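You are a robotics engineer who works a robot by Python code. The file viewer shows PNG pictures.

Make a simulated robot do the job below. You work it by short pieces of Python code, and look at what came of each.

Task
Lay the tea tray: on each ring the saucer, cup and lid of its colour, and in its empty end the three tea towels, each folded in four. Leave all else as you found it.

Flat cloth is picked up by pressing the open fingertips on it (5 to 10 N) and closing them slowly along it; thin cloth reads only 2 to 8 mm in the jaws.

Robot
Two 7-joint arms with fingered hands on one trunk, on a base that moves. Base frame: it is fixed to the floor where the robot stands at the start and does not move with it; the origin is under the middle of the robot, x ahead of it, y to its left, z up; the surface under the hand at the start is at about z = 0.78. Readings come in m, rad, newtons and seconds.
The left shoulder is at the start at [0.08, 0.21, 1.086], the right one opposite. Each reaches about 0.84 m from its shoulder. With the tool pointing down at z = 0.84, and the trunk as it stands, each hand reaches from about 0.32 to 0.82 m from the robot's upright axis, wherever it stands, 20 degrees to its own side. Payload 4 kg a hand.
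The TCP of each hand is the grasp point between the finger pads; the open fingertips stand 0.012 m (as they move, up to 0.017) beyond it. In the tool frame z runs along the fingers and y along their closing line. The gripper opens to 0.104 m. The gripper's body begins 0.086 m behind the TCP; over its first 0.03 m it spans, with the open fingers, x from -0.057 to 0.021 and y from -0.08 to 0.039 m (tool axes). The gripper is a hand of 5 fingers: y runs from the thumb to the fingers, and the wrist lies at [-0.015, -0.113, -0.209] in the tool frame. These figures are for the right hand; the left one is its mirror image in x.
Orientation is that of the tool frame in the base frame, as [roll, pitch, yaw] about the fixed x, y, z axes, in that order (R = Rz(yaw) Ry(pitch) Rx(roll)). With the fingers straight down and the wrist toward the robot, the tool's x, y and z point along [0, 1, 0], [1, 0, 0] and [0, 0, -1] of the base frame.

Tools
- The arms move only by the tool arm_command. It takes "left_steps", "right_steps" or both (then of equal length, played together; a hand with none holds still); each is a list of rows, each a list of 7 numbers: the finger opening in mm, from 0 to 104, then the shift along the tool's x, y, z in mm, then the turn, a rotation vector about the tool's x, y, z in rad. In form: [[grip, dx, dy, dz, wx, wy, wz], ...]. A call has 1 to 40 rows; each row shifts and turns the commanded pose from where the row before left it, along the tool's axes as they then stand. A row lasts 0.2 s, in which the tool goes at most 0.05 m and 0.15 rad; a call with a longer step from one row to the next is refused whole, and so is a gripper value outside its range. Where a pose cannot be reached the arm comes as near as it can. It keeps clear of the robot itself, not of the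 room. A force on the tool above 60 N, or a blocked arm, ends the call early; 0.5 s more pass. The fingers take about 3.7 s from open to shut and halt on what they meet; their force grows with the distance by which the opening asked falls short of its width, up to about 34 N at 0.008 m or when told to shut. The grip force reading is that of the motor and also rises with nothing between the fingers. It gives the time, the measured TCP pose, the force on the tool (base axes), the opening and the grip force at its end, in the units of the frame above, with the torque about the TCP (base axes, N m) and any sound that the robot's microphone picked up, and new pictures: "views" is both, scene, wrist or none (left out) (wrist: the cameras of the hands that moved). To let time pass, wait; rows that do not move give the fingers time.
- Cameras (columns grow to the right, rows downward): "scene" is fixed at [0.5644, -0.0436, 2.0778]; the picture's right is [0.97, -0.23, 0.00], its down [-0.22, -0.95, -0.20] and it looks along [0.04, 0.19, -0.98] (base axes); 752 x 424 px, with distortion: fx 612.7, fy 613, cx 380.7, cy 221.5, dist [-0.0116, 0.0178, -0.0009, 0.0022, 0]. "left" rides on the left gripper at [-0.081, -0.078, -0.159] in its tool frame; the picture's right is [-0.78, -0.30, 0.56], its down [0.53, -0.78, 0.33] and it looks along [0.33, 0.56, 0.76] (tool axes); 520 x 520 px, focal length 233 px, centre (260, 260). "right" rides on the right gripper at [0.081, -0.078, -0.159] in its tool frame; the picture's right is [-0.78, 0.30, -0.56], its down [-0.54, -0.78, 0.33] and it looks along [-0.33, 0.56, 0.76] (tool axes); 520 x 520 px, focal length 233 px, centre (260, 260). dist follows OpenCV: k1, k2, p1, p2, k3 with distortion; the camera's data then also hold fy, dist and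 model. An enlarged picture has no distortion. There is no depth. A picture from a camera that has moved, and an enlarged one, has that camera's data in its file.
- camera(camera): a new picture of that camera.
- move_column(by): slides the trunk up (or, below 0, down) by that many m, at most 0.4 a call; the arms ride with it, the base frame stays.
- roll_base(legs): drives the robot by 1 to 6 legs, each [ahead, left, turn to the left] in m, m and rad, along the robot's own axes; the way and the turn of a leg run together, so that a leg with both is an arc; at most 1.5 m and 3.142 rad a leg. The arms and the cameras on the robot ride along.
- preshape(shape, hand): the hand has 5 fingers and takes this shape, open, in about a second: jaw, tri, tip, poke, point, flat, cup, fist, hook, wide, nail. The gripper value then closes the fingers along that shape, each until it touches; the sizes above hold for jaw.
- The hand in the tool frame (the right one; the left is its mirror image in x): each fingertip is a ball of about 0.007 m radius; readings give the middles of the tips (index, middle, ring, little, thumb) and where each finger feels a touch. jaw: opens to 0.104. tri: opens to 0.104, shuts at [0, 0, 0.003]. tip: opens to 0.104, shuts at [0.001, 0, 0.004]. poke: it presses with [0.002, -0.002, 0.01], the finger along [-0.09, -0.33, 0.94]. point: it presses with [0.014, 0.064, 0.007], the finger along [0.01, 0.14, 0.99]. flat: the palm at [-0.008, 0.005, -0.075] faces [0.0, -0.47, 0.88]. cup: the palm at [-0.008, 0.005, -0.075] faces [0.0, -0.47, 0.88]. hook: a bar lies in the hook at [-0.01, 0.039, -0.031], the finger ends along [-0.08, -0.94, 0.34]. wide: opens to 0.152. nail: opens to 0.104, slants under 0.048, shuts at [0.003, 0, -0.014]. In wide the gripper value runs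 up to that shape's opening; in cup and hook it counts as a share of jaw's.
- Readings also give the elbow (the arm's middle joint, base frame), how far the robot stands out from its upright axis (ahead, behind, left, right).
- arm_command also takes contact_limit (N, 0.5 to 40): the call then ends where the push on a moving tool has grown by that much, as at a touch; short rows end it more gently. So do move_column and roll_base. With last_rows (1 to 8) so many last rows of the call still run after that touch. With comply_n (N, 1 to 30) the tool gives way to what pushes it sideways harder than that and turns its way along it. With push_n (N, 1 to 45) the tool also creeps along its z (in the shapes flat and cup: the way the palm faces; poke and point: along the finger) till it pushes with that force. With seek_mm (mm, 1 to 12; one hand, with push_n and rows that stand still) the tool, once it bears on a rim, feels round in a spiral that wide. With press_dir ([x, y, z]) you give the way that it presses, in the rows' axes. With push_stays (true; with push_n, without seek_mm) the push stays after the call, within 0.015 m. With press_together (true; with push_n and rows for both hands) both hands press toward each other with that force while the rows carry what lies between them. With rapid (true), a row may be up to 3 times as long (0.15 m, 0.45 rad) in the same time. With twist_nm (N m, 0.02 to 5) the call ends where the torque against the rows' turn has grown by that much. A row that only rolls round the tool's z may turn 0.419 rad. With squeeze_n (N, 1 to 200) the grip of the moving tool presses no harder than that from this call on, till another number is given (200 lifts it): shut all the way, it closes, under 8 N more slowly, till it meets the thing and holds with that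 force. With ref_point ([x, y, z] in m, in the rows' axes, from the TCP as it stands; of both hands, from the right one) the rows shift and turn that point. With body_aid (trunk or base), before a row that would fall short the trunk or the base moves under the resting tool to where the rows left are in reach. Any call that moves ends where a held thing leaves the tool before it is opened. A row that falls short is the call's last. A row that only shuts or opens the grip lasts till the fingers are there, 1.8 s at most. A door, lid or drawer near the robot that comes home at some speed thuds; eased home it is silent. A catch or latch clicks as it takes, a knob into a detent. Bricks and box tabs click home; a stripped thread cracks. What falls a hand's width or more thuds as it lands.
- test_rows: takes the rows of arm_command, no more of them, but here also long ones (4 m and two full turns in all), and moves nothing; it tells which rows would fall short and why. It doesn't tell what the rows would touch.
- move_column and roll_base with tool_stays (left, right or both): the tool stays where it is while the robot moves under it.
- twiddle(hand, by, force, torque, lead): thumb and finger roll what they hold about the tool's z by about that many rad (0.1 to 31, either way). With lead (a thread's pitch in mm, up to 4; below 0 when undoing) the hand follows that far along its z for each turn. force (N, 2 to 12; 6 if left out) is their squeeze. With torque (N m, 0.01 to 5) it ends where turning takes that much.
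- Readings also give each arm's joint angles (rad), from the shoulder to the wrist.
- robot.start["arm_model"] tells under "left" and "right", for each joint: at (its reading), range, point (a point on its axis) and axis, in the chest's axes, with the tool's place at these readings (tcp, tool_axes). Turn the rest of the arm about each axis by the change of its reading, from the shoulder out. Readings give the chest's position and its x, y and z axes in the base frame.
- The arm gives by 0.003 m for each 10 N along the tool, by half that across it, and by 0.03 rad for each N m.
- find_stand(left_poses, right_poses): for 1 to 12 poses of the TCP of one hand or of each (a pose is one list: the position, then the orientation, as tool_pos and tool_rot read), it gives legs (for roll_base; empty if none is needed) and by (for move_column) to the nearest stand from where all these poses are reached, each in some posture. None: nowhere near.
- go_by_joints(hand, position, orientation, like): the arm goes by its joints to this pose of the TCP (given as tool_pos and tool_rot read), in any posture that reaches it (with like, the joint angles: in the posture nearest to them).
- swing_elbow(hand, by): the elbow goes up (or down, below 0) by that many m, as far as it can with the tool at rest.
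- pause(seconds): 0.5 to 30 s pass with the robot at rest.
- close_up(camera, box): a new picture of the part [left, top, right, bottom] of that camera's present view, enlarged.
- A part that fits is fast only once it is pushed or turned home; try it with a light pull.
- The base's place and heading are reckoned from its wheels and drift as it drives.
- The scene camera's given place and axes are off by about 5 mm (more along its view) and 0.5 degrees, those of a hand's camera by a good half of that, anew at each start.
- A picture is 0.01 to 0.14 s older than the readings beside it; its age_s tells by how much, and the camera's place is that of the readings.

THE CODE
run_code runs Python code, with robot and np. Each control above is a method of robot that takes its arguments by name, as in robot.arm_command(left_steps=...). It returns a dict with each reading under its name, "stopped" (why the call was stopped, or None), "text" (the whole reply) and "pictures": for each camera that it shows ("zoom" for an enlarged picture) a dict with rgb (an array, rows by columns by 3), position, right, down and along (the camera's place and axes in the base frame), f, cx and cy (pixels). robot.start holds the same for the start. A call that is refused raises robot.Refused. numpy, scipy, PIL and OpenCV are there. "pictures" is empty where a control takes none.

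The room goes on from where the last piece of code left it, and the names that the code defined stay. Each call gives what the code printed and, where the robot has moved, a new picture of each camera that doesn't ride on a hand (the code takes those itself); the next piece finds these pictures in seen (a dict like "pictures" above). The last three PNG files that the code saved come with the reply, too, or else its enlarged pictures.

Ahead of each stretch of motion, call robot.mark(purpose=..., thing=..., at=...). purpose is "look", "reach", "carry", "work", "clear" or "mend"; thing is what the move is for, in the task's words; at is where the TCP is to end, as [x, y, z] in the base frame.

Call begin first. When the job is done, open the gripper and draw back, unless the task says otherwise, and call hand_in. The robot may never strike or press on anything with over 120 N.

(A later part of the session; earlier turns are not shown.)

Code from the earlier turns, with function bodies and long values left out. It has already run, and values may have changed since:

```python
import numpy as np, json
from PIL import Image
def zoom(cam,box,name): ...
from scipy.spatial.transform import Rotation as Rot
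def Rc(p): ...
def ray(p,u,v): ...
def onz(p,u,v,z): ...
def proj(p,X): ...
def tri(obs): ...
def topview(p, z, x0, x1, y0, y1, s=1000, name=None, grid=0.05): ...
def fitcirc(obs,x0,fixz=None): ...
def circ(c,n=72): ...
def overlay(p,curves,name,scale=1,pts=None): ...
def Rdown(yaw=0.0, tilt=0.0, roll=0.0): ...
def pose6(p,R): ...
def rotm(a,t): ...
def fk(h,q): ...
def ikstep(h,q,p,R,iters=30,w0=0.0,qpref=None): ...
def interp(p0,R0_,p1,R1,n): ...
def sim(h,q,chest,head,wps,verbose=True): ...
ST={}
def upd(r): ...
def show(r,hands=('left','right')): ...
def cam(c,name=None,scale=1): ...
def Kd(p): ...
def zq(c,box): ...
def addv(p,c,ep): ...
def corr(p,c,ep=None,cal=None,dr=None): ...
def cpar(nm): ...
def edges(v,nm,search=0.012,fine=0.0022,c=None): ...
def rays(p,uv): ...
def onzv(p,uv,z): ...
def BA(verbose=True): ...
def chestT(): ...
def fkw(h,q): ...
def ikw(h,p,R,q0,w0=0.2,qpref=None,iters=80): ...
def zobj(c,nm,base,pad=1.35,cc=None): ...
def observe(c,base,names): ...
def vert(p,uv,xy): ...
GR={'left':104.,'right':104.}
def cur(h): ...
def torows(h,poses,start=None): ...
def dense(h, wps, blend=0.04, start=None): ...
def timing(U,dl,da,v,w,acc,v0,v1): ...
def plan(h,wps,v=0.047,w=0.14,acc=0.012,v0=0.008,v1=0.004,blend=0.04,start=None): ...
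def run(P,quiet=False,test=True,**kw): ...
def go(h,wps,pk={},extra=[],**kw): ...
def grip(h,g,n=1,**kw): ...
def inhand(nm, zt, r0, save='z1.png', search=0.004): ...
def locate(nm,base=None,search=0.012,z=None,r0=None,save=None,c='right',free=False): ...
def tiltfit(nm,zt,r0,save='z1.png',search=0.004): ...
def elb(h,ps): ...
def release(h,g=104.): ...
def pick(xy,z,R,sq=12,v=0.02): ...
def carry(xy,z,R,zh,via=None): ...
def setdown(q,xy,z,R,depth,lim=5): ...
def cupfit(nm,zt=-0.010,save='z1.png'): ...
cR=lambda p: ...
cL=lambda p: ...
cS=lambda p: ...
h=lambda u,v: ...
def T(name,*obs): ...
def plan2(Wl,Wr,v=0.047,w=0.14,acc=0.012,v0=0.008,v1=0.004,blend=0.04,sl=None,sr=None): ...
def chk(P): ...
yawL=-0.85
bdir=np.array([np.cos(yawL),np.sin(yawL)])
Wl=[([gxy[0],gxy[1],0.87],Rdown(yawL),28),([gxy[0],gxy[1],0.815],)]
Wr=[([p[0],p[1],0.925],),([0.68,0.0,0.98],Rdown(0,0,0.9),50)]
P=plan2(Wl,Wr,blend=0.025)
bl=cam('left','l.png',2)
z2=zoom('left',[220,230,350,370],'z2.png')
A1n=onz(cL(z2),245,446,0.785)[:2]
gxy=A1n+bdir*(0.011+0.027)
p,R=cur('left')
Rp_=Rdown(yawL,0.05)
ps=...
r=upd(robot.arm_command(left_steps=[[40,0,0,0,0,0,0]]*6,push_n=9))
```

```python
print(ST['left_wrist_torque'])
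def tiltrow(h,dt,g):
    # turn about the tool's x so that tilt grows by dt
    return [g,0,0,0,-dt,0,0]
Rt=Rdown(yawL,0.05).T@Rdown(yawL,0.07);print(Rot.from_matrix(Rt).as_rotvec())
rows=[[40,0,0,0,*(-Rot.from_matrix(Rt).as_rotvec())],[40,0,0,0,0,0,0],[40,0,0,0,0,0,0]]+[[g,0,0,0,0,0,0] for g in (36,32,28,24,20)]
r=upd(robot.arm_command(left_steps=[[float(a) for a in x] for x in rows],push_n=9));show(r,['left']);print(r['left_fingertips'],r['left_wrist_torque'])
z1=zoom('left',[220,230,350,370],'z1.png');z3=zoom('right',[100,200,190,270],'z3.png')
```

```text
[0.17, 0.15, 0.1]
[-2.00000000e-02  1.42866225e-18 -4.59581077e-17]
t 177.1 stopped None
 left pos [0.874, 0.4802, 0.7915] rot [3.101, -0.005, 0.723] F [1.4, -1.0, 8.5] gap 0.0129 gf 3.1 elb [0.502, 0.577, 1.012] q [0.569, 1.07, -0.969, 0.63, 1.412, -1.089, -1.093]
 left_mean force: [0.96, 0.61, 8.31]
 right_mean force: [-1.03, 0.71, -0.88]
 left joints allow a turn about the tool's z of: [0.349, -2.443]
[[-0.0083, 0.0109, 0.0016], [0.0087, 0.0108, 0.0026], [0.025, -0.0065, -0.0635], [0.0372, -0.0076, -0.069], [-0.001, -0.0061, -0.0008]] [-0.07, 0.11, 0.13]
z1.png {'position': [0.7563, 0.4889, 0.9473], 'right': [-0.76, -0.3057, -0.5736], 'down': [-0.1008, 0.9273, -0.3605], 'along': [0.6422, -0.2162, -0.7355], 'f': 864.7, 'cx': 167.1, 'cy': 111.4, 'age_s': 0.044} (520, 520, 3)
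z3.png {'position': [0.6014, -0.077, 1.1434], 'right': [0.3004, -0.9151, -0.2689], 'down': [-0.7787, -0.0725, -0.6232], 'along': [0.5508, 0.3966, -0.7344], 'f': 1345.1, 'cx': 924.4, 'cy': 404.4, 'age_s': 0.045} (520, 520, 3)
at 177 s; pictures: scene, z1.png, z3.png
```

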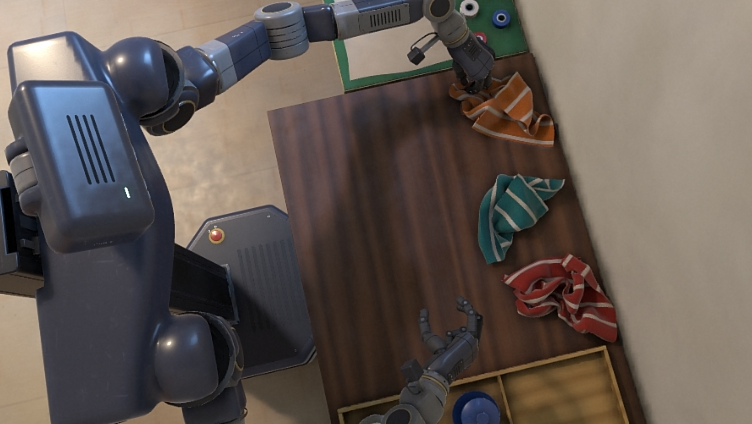

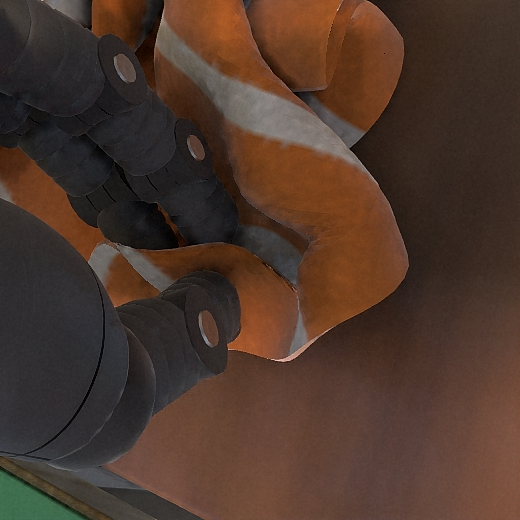

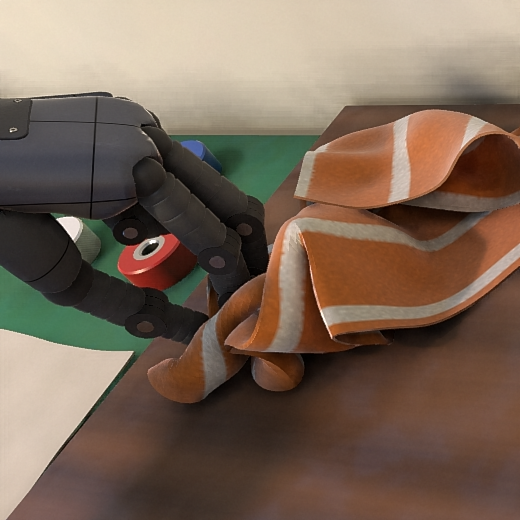

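```python
r=grip('left',0,squeeze_n=25)
robot.mark(purpose='work',thing='orange tea towel, hang it out',at=[0.70,0.31,1.2])
p,R=cur('left')
W=[([p[0]-0.005,p[1],0.86],),([0.82,0.44,1.08],Rdown(-0.55,0.15)),([0.70,0.31,1.2],Rdown(-0.2,0.3))]
ps=plan('left',W,v=0.04,acc=0.006,v0=0.004,blend=0.06);r=run({'left':ps});print(r['left_fingertips'])
bl=cam('left','l.png',2);br=cam('right','r.png',2)
```

```text
t 178.3 stopped None
 left pos [0.8729, 0.48, 0.7918] rot [3.101, -0.004, 0.721] F [0.4, -0.7, 10.4] gap 0.0084 gf 25.2 elb [0.502, 0.577, 1.012] q [0.569, 1.07, -0.969, 0.628, 1.412, -1.091, -1.094]
 left_mean force: [1.04, -0.57, 10.05]
 right_mean force: [-0.63, 0.8, -0.25]
 left joints allow a turn about the tool's z of: [0.349, -2.443]
 tips [[-0.0073, 0.0095, 0.0032], [0.009, 0.0066, 0.0012], [0.0246, -0.0049, -0.0649], [0.0367, -0.0054, -0.0689], [-0.0006, -0.0041, 0.0002]]
t 183.1 stopped None
 left pos [0.7023, 0.3089, 1.1949] rot [2.852, -0.003, 1.369] F [0.3, 1.1, 0.9] gap 0.0009 gf 25.2 elb [0.532, 0.605, 1.194] q [0.599, 1.71, -0.834, 1.885, 1.103, -1.733, 0.897]
 left joints allow a turn about the tool's z of: [2.269, -0.524]
[[-0.0109, 0.0086, 0.0037], [0.0064, 0.0047, 0.0016], [0.0252, -0.0047, -0.0652], [0.0372, -0.0047, -0.0699], [-0.0038, -0.0031, 0.0011]]
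at 184 s; pictures: scene, l.png, r.png
```

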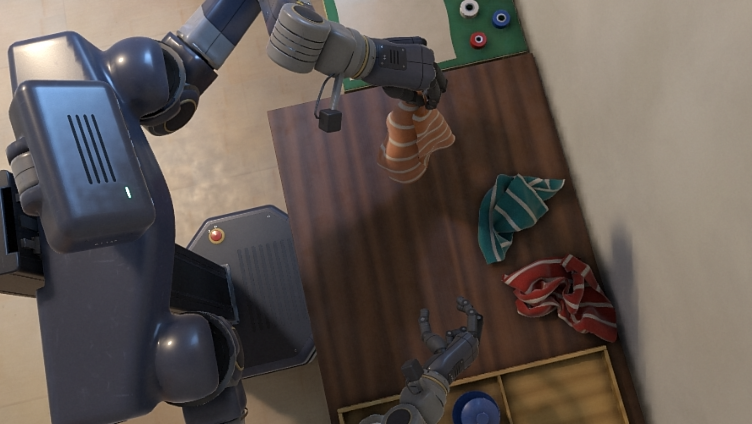

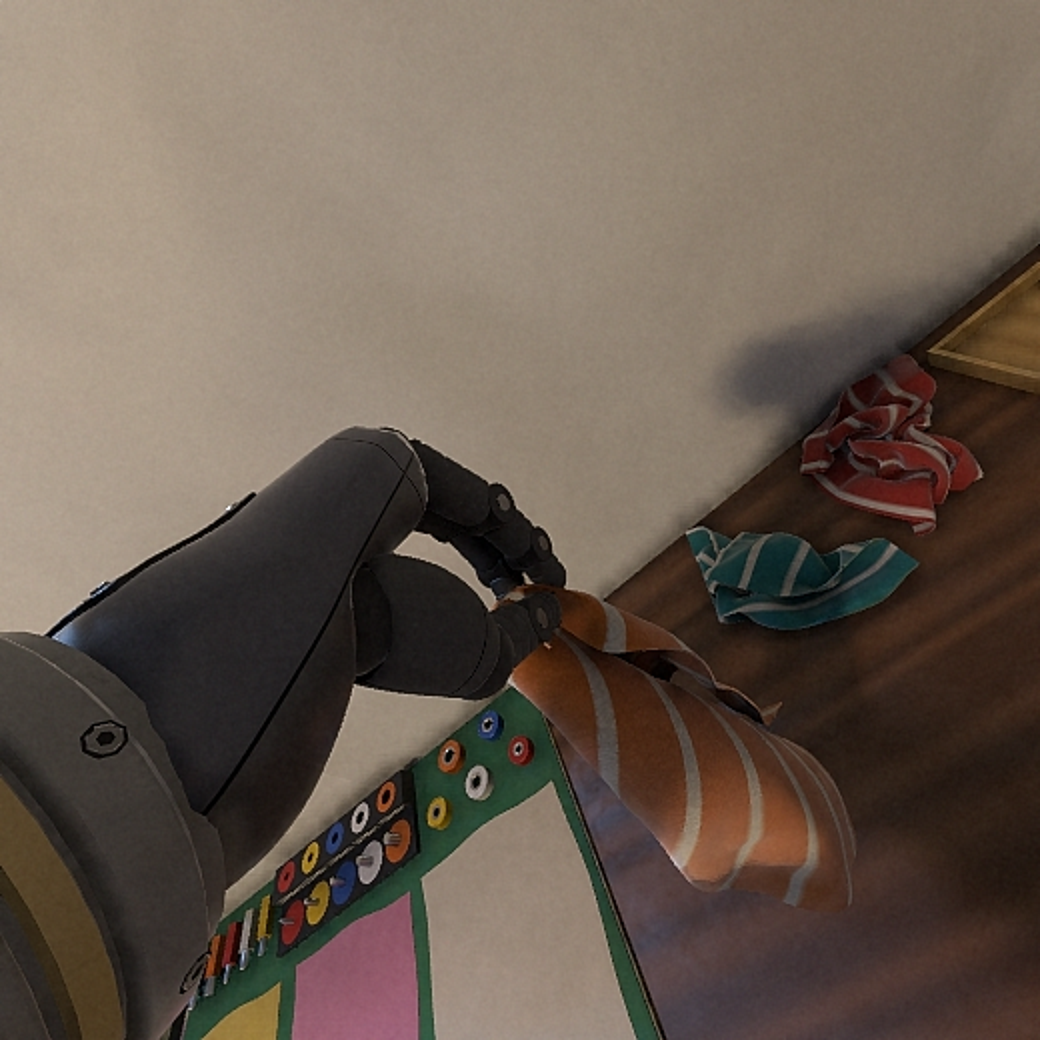

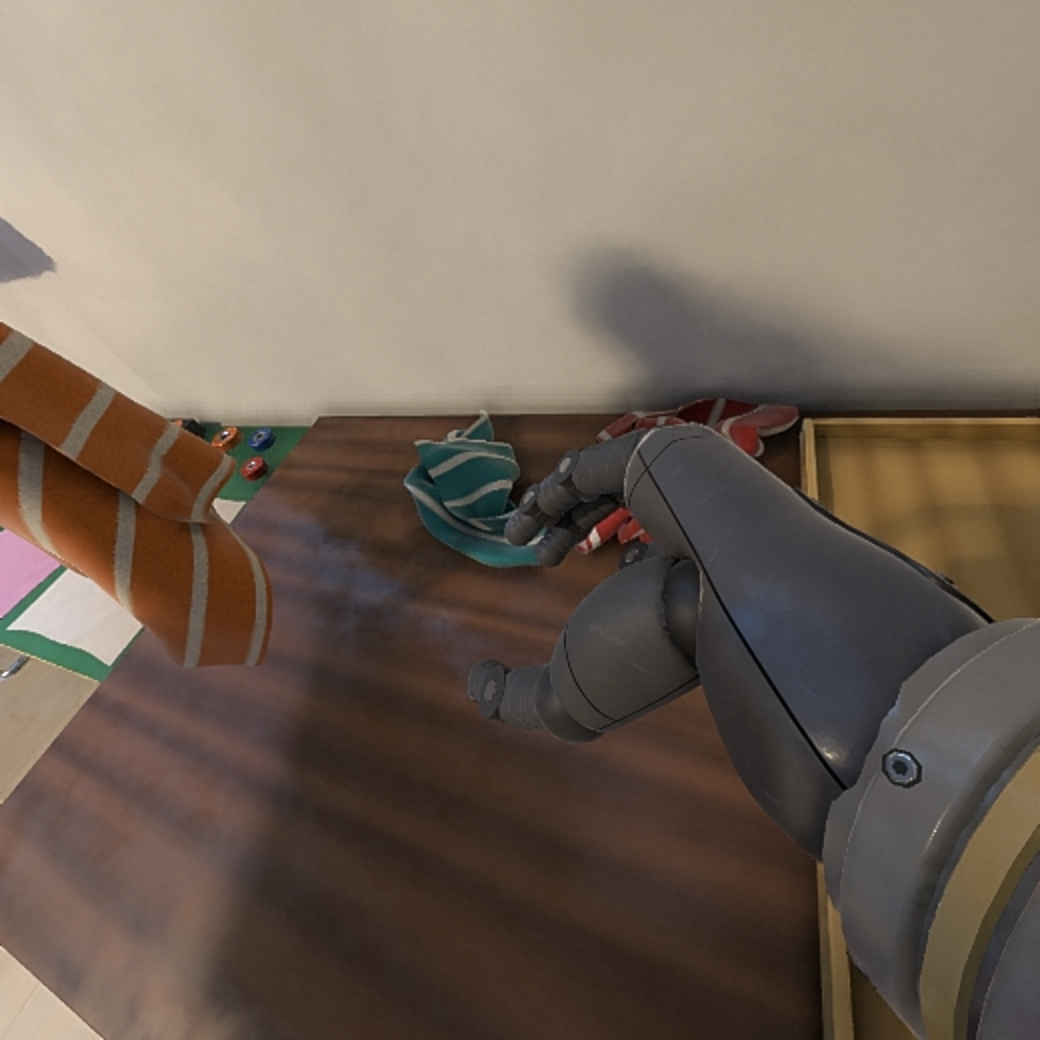

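```python
def zoom2(c,box,name,s=2):
    p=zq(c,box);Image.fromarray(p['rgb']).resize((int(p['rgb'].shape[1]*s),int(p['rgb'].shape[0]*s)),Image.BICUBIC).save(name);return corr(p,c)
a=zoom2('left',[240,270,450,480],'z1.png');b=zoom2('right',[0,150,200,350],'z2.png');c=zoom2('scene',[340,85,500,195],'z3.png')
```

```text
at 186 s; pictures: z1.png, z2.png, z3.png
```

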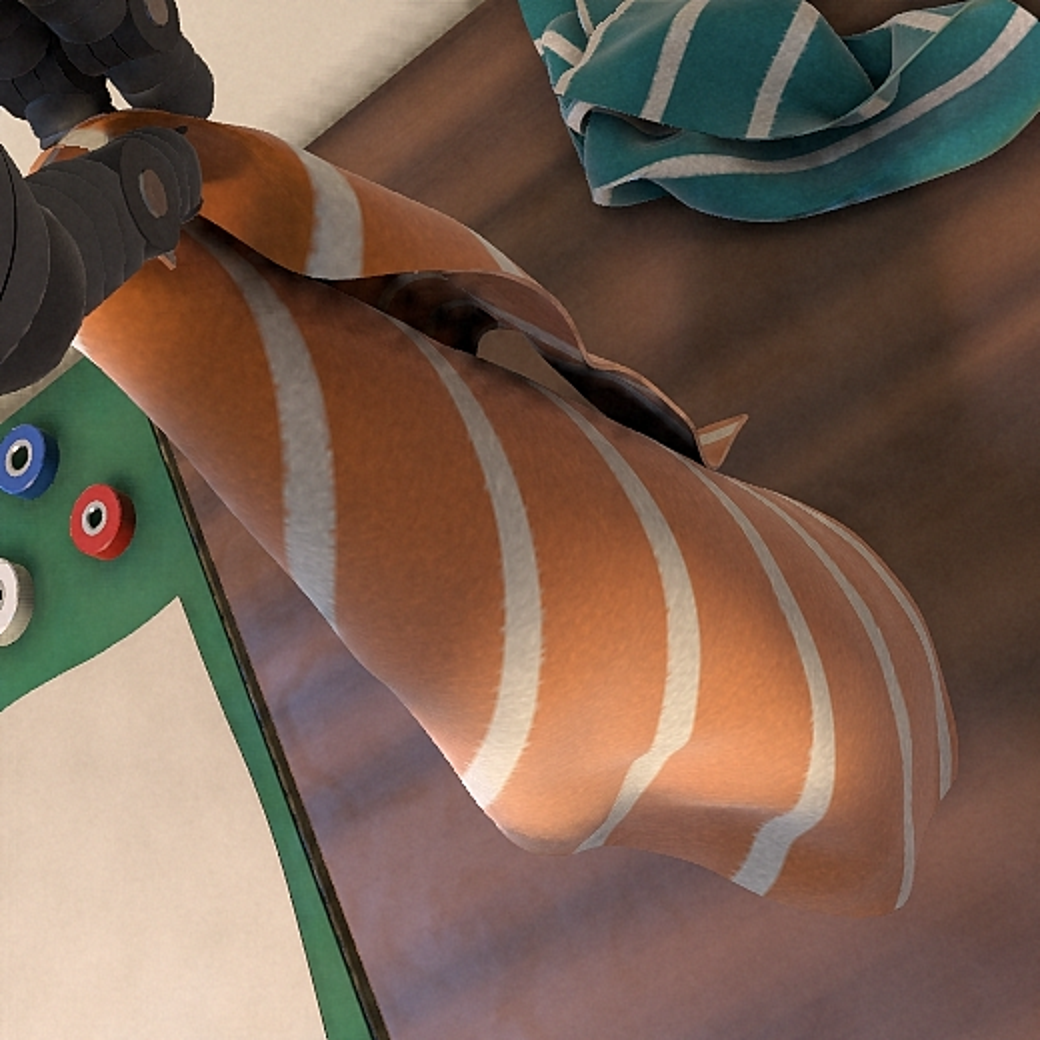

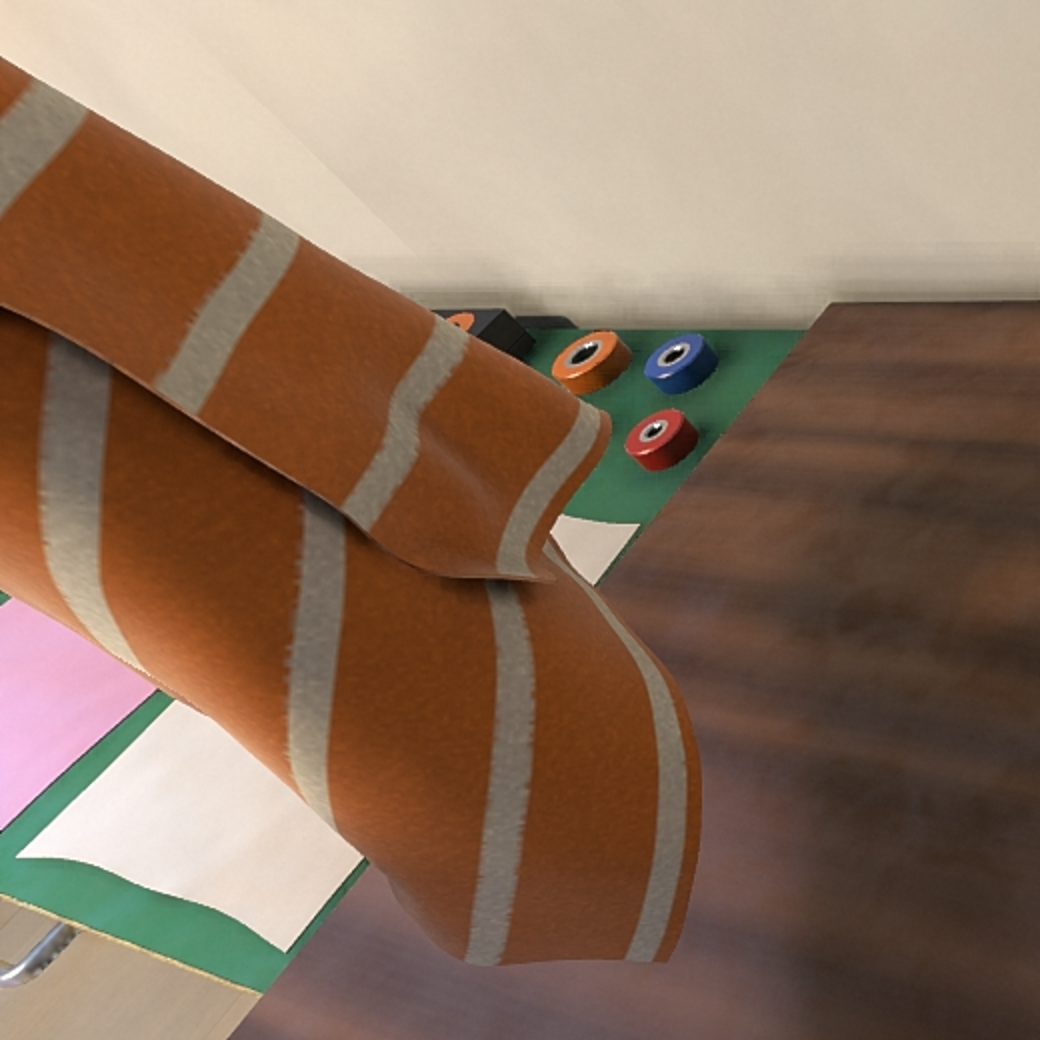

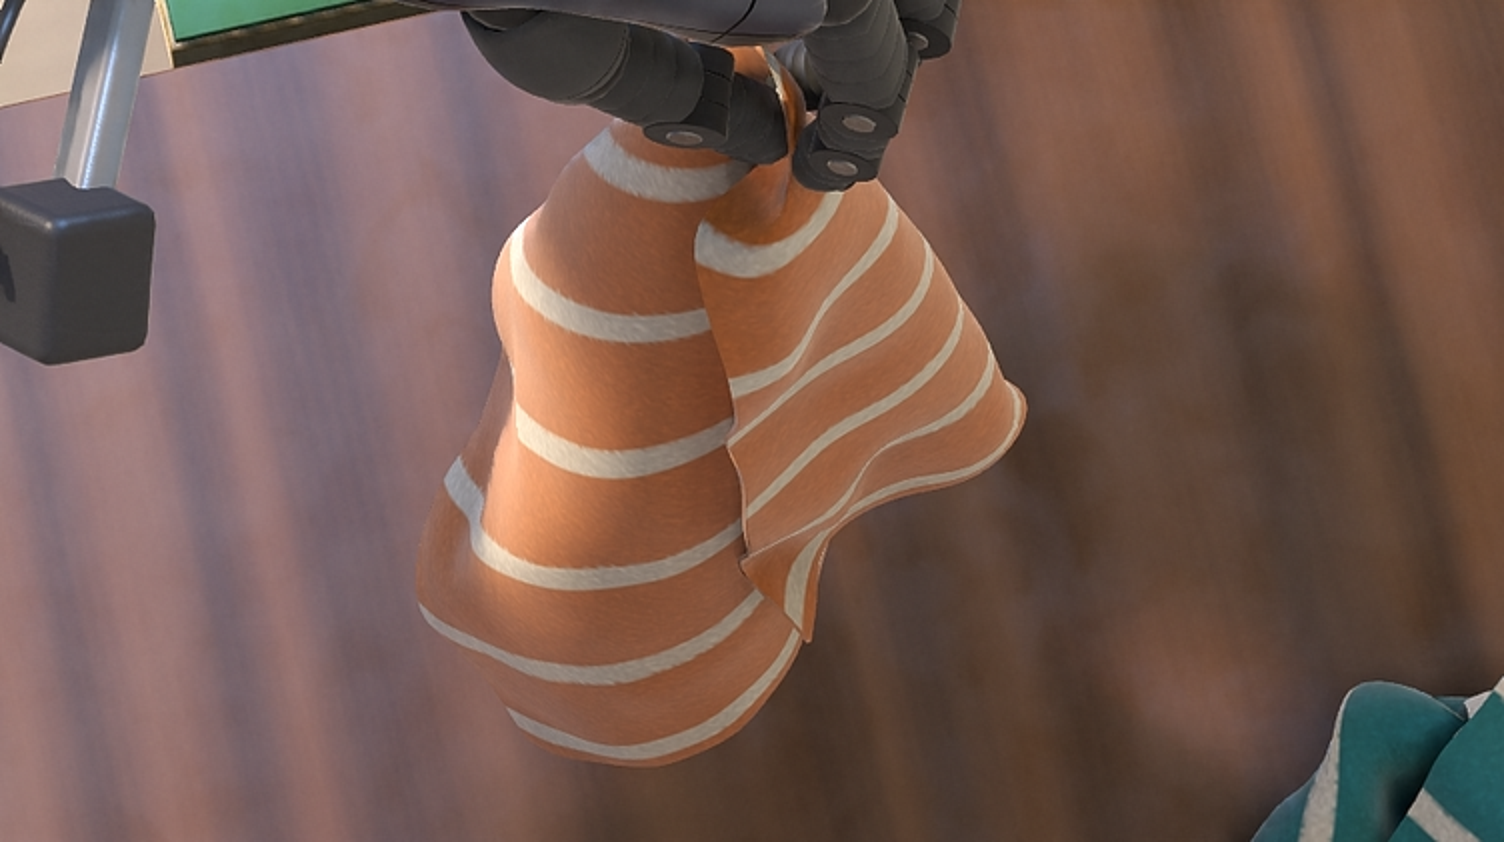

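```python
B1=T('B1',(a,h(748,414)),(b,h(553,583)),(c,h(810,642)))
T('B2',(b,h(669,963)),(c,h(507,708)))
s6=T('side s6',(b,h(362,528)),(c,h(745,560)))
T('side s5',(b,h(178,403)),(c,h(748,510)))
T('side s2',(a,h(333,277)),(c,h(697,240)))
def epi(p,uv,p2,uvs):
    o,d=ray(p,*uv);best=[]
    for u in uvs:
        X,e=tri([(p,*uv),(p2,*u)]);best.append((e[0],X.round(4)))
    print(sorted(best,key=lambda t:t[0])[:2])
epi(b,h(610,425),c,[h(1026,400),h(1000,460),h(960,482),h(900,497),h(850,525)])
epi(b,h(548,540),c,[h(1026,400),h(1000,460),h(960,482),h(900,497),h(850,525),h(825,550),h(817,590)])
print(ST['left_tool_pos'])
```

```text
B1 [0.7176 0.2637 0.9469] [0.0006, 0.0005, 0.0006]
B2 [0.6523 0.3042 0.8014] [0.0027, 0.0027]
side s6 [0.7023 0.2768 0.9872] [0.0008, 0.0008]
side s5 [0.6998 0.2747 1.0341] [0.0008, 0.0008]
side s2 [0.6853 0.2935 1.1659] [0.0, 0.0]
[(0.0001, array([0.7882, 0.3167, 0.9369])), (0.0021, array([0.7777, 0.299 , 0.9464]))]
[(0.0008, array([0.7365, 0.2935, 0.9398])), (0.0037, array([0.7308, 0.2864, 0.9441]))]
[0.7023, 0.3089, 1.1949]
at 186 s; pictures: none, as the robot has not moved
```

```python
nrm=lambda v:np.array(v,float)/np.linalg.norm(v)
def frame(zv,yv):
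    z=nrm(zv);y=nrm(np.array(yv,float)-z*(z@yv));return np.stack([np.cross(y,z),y,z],1)
u=nrm([-0.30,0.26,0.91]);v=nrm([0.52,0.84,-0.17]);n=nrm(np.cross(v,u));Rr=frame(v,n);print(Rr.round(2))
G=B1+0.018*u+0.014*v
pre=G-0.055*Rr[:,2]
robot.mark(purpose='reach',thing='orange tea towel, second corner',at=[float(x) for x in G])
P={'right':plan('right',[(pre-0.04*Rr[:,2],Rr,36),(pre,)])};chk(P)
r=run(P)
b=zoom2('right',[170,200,370,400],'z2.png');c=zoom2('scene',[340,110,500,220],'z3.png');a=zoom2('left',[300,270,510,480],'z1.png')
```

```text
[[-0.26  0.82  0.52]
 [ 0.34 -0.43  0.84]
 [ 0.9   0.39 -0.17]]
10 rows: every row is in reach
right elbow y -0.29..-0.08 zmin 0.88 end [ 0.26 -0.08  0.88] [ 1.83  0.23 -2.43  1.93 -1.11 -0.23  2.37] err 0.000
t 189.9 stopped None
 right pos [0.6909, 0.2343, 0.9706] rot [1.988, -1.131, 2.206] F [-2.2, 0.2, -0.5] gap 0.0363 gf 0.0 elb [0.271, -0.091, 0.881] q [1.689, 0.279, -2.335, 1.936, -1.148, -0.283, 2.456]
 right joints allow a turn about the tool's z of: [1.92, 0.0]
at 190 s; pictures: scene, z2.png, z3.png, z1.png
```

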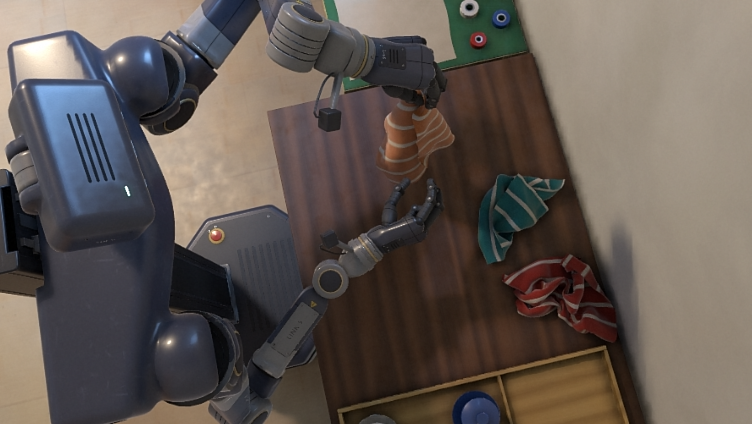

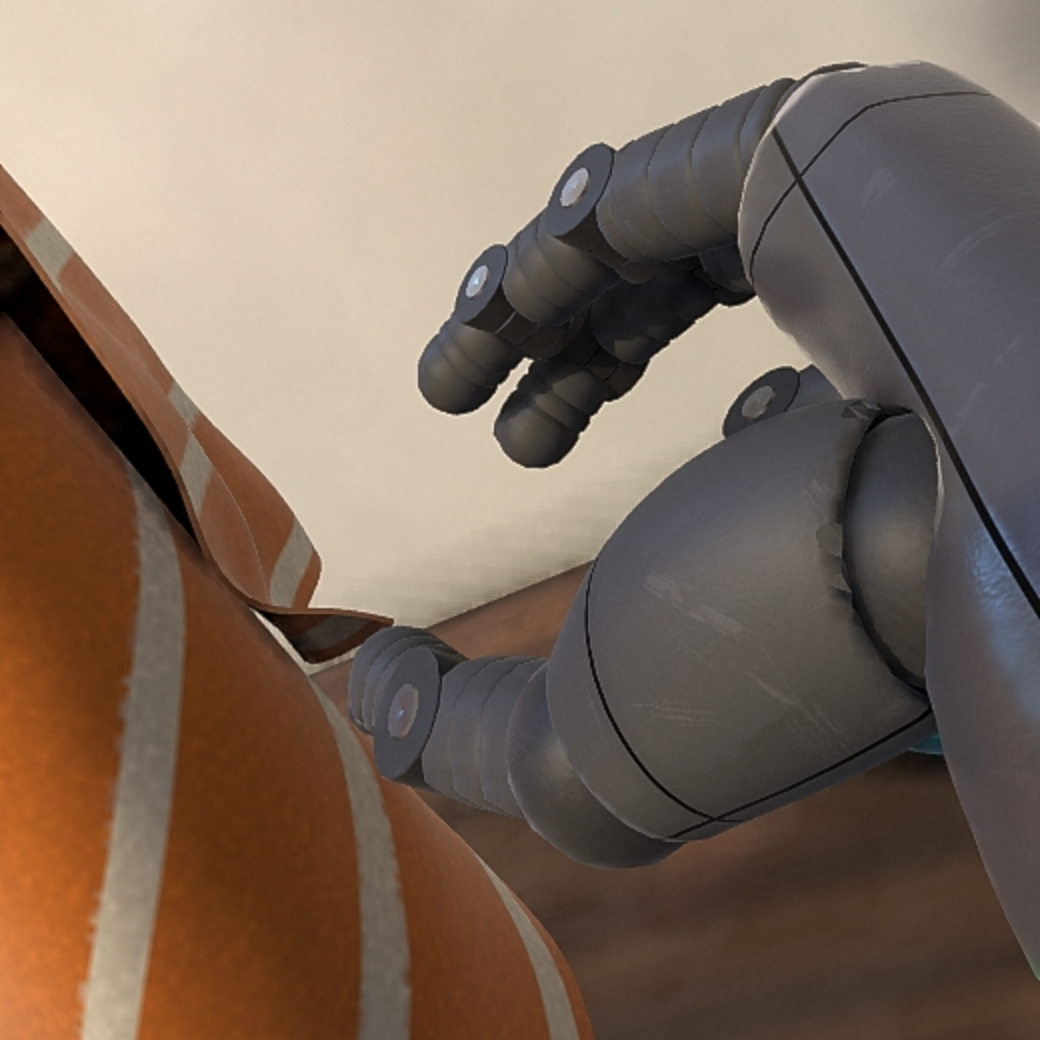

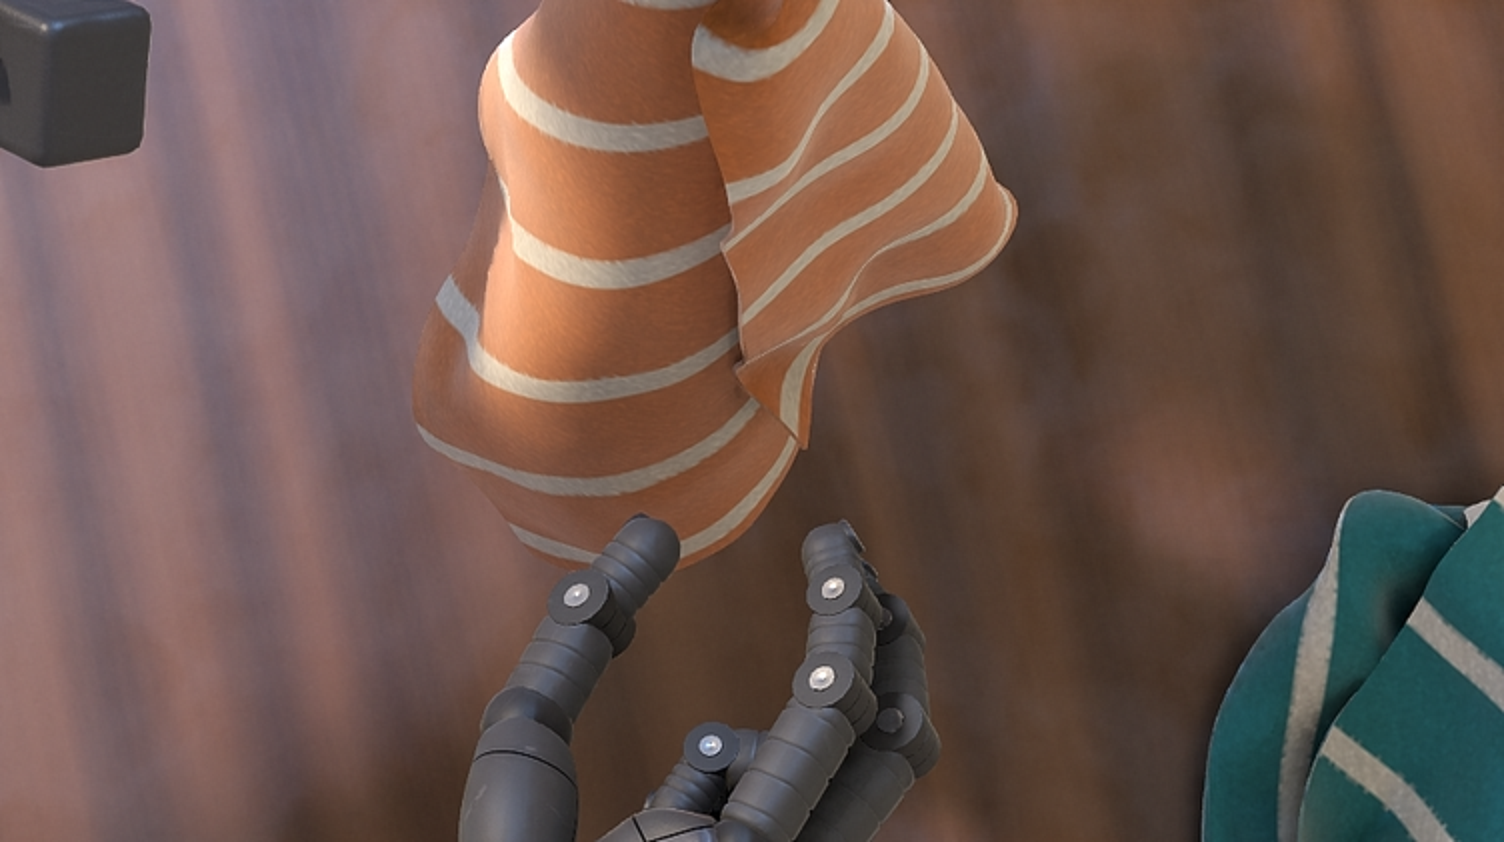

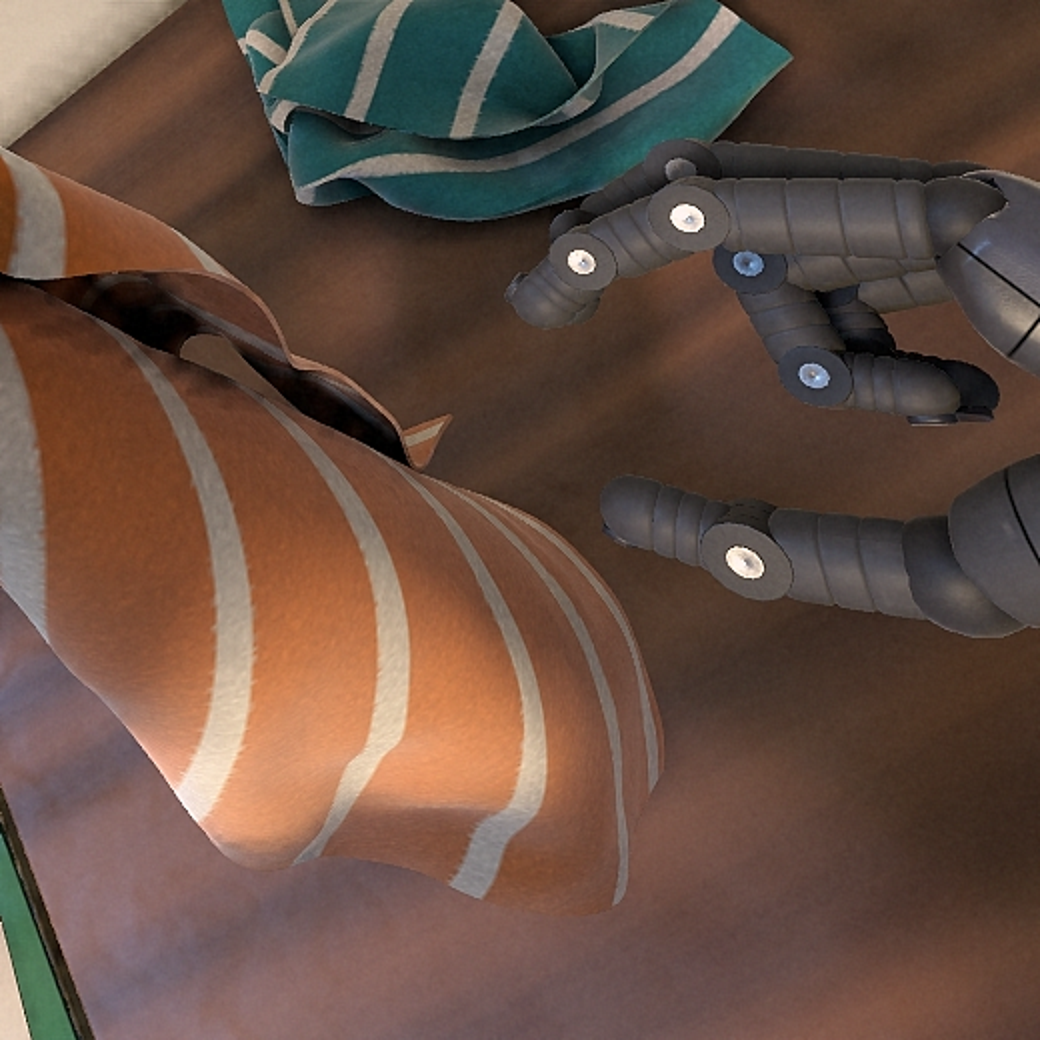

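```python
B1=T('B1',(a,h(452,413)),(b,h(393,620)),(c,h(804,448)))
G=B1+0.018*u+0.013*v+0.003*n
r=go('right',[(G,Rr,26)],pk=dict(v=0.02))
b=zoom2('right',[170,220,330,380],'z2.png');c=zoom2('scene',[370,135,460,195],'z3.png');a=zoom2('left',[340,300,460,420],'z1.png')
```

```text
B1 [0.7171 0.2644 0.9451] [0.0009, 0.0007, 0.0015]
t 191.2 stopped None
 right pos [0.7204, 0.2789, 0.9596] rot [1.98, -1.131, 2.213] F [-1.5, 0.9, -0.3] gap 0.0270 gf 0.0 elb [0.282, -0.021, 0.866] q [1.422, 0.044, -2.018, 1.763, -1.169, -0.19, 2.327]
 right joints allow a turn about the tool's z of: [0.0, 0.0]
at 193 s; pictures: scene, z2.png, z3.png, z1.png
```

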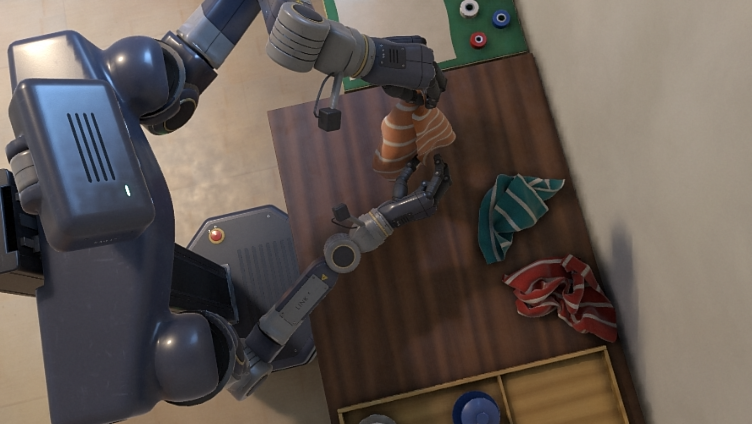

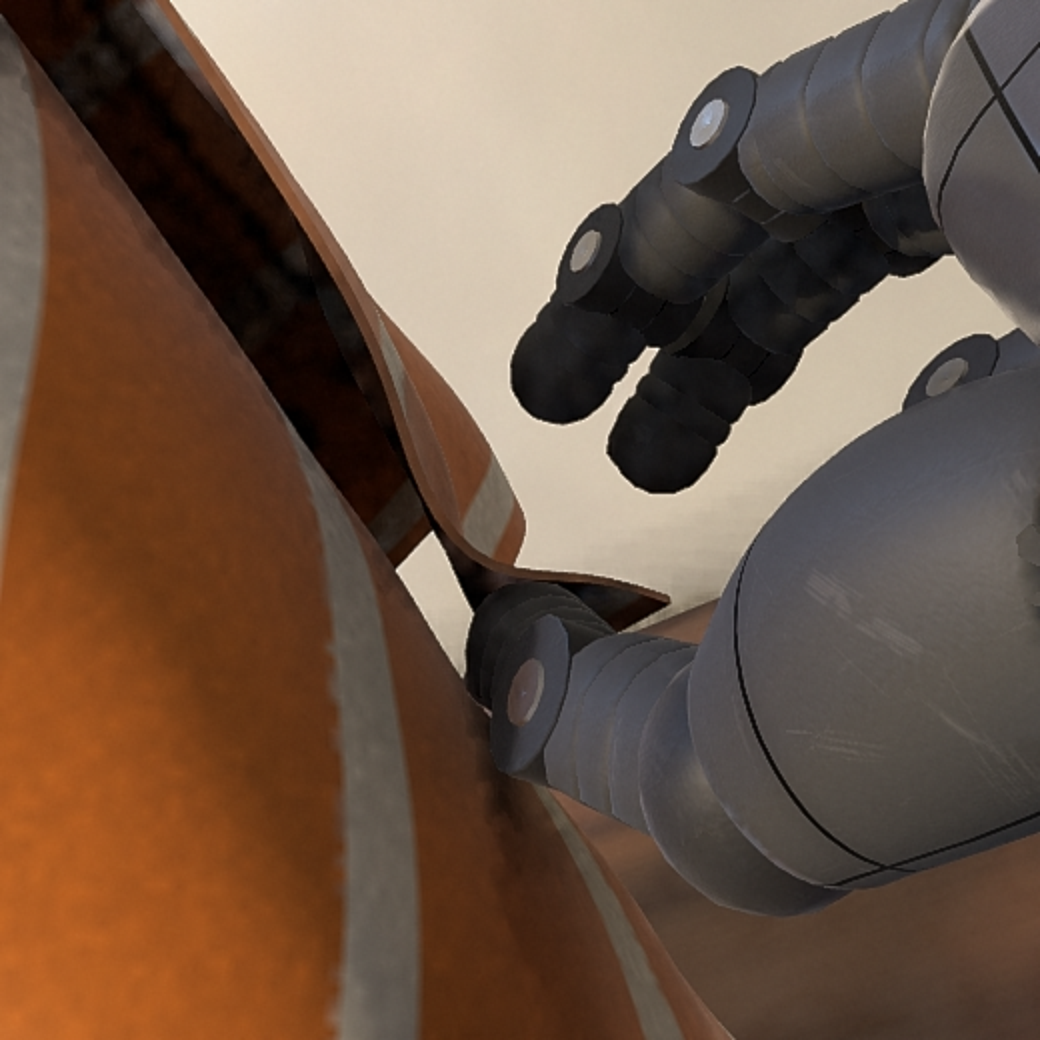

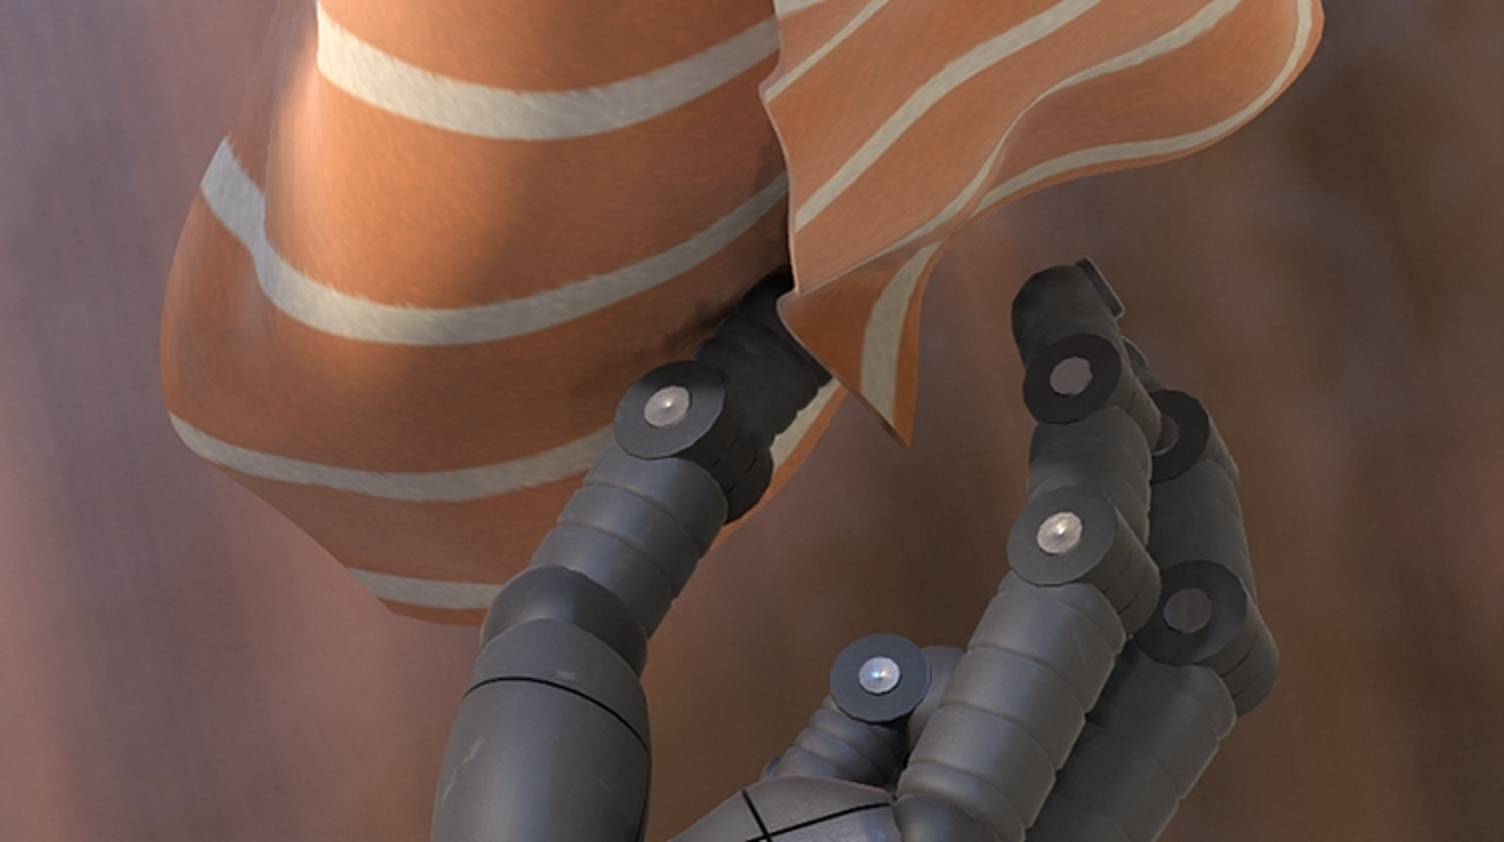

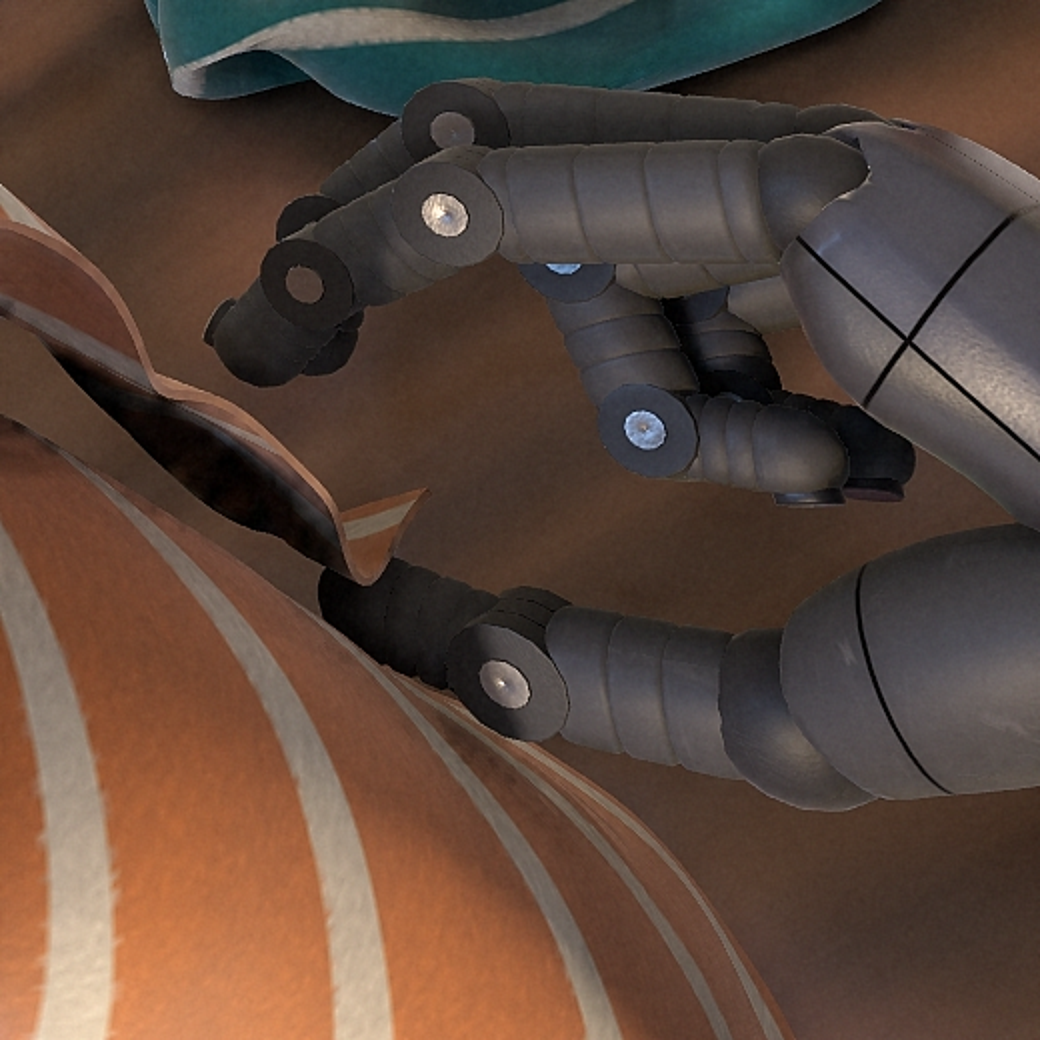

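```python
r=grip('right',0,squeeze_n=25)
b=zoom2('right',[170,220,330,380],'z2.png',1.5)
pl,Rl_=cur('left');pr,Rr_=cur('right')
RL=Rdown(-0.15,0.25,-0.3);RR=Rdown(0.15,0.25,0.3)
def slerp(Ra,Rb,f): return Ra@Rot.from_rotvec(Rot.from_matrix(Ra.T@Rb).as_rotvec()*f).as_matrix()
Wl=[([0.715,0.312,1.165],slerp(Rl_,RL,.5)),([0.73,0.315,1.13],RL)]
Wr=[([0.725,0.135,1.0],slerp(Rr_,RR,.5)),([0.73,0.073,1.13],RR)]
P=plan2(Wl,Wr,v=0.035,blend=0.1);chk(P)
print([round(float(np.linalg.norm(a_[0]-b_[0])),3) for a_,b_ in zip(P['left'],P['right'])])
```

```text
t 195.2 stopped None
 right pos [0.7204, 0.279, 0.9599] rot [1.978, -1.129, 2.215] F [-1.3, 1.4, -0.3] gap 0.0000 gf 24.5 elb [0.282, -0.021, 0.866] q [1.422, 0.044, -2.018, 1.763, -1.169, -0.19, 2.325]
 left_mean force: [0.58, -0.14, 1.0]
 right_mean force: [-1.47, 0.88, -0.29]
 right joints allow a turn about the tool's z of: [0.0, 0.0]
 tips [[0.0092, -0.0005, 0.0031], [-0.0091, -0.0003, 0.003], [-0.025, -0.0071, -0.0603], [-0.0371, -0.0065, -0.0656], [0.0003, -0.0039, 0.0043]]
11 rows: every row is in reach
left elbow y 0.61..0.62 zmin 1.09 end [0.5  0.62 1.09] [ 0.71  1.37 -0.87  1.9   1.06 -1.49  0.85] err 0.000
right elbow y -0.28..-0.03 zmin 0.87 end [ 0.38 -0.24  1.33] [ 1.18  2.14 -1.45  1.9   1.73 -0.62  0.89] err 0.000
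[0.234, 0.229, 0.226, 0.227, 0.227, 0.227, 0.226, 0.226, 0.232, 0.238, 0.242]
at 196 s; pictures: scene, z2.png
```

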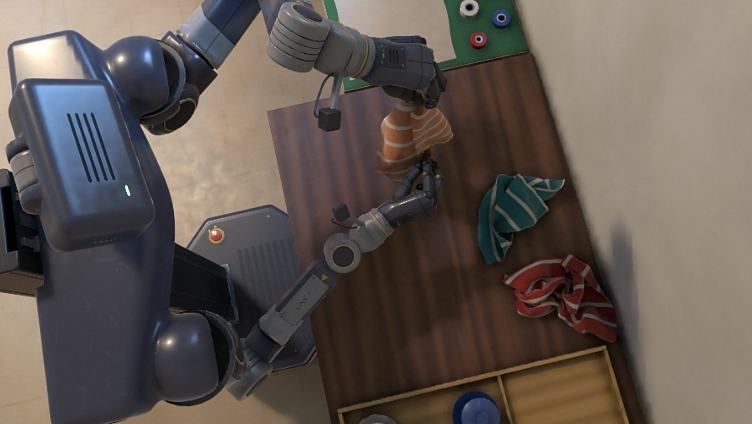

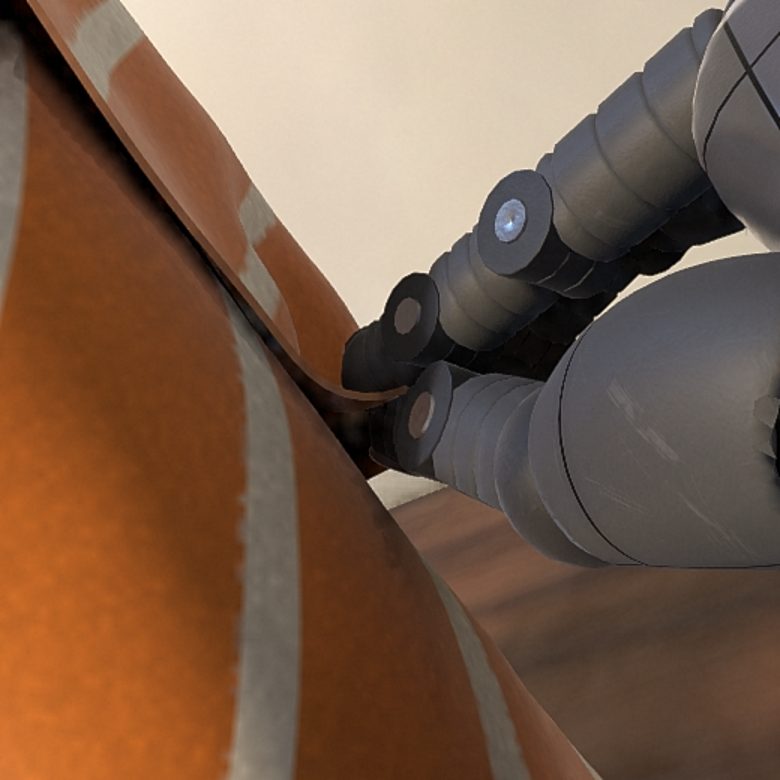

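```python
robot.mark(purpose='work',thing='orange tea towel, spread it',at=[0.73,0.073,1.13])
P=plan2(Wl,Wr,v=0.03,w=0.11,blend=0.1);r=run(P)
a=cam('left','l.png',2);b=cam('right','r.png',2);c=zoom2('scene',[330,90,540,280],'z3.png')
```

```text
t 199.3 stopped None
 left pos [0.7302, 0.3144, 1.1303] rot [2.877, 0.289, 1.346] F [0.5, 1.0, 2.1] gap 0.0009 gf 25.3 elb [0.505, 0.624, 1.092] q [0.703, 1.363, -0.862, 1.913, 1.051, -1.501, 0.855]
 right pos [0.7304, 0.0719, 1.1303] rot [2.875, -0.29, 1.799] F [-0.6, 1.9, -0.1] gap 0.0000 gf 25.2 elb [0.419, -0.267, 1.212] q [1.087, 1.749, -1.19, 1.913, 1.436, -1.014, 0.89]
 left joints allow a turn about the tool's z of: [2.793, -1.396]
 right joints allow a turn about the tool's z of: [0.0, -2.618]
at 201 s; pictures: scene, l.png, r.png, z3.png
```

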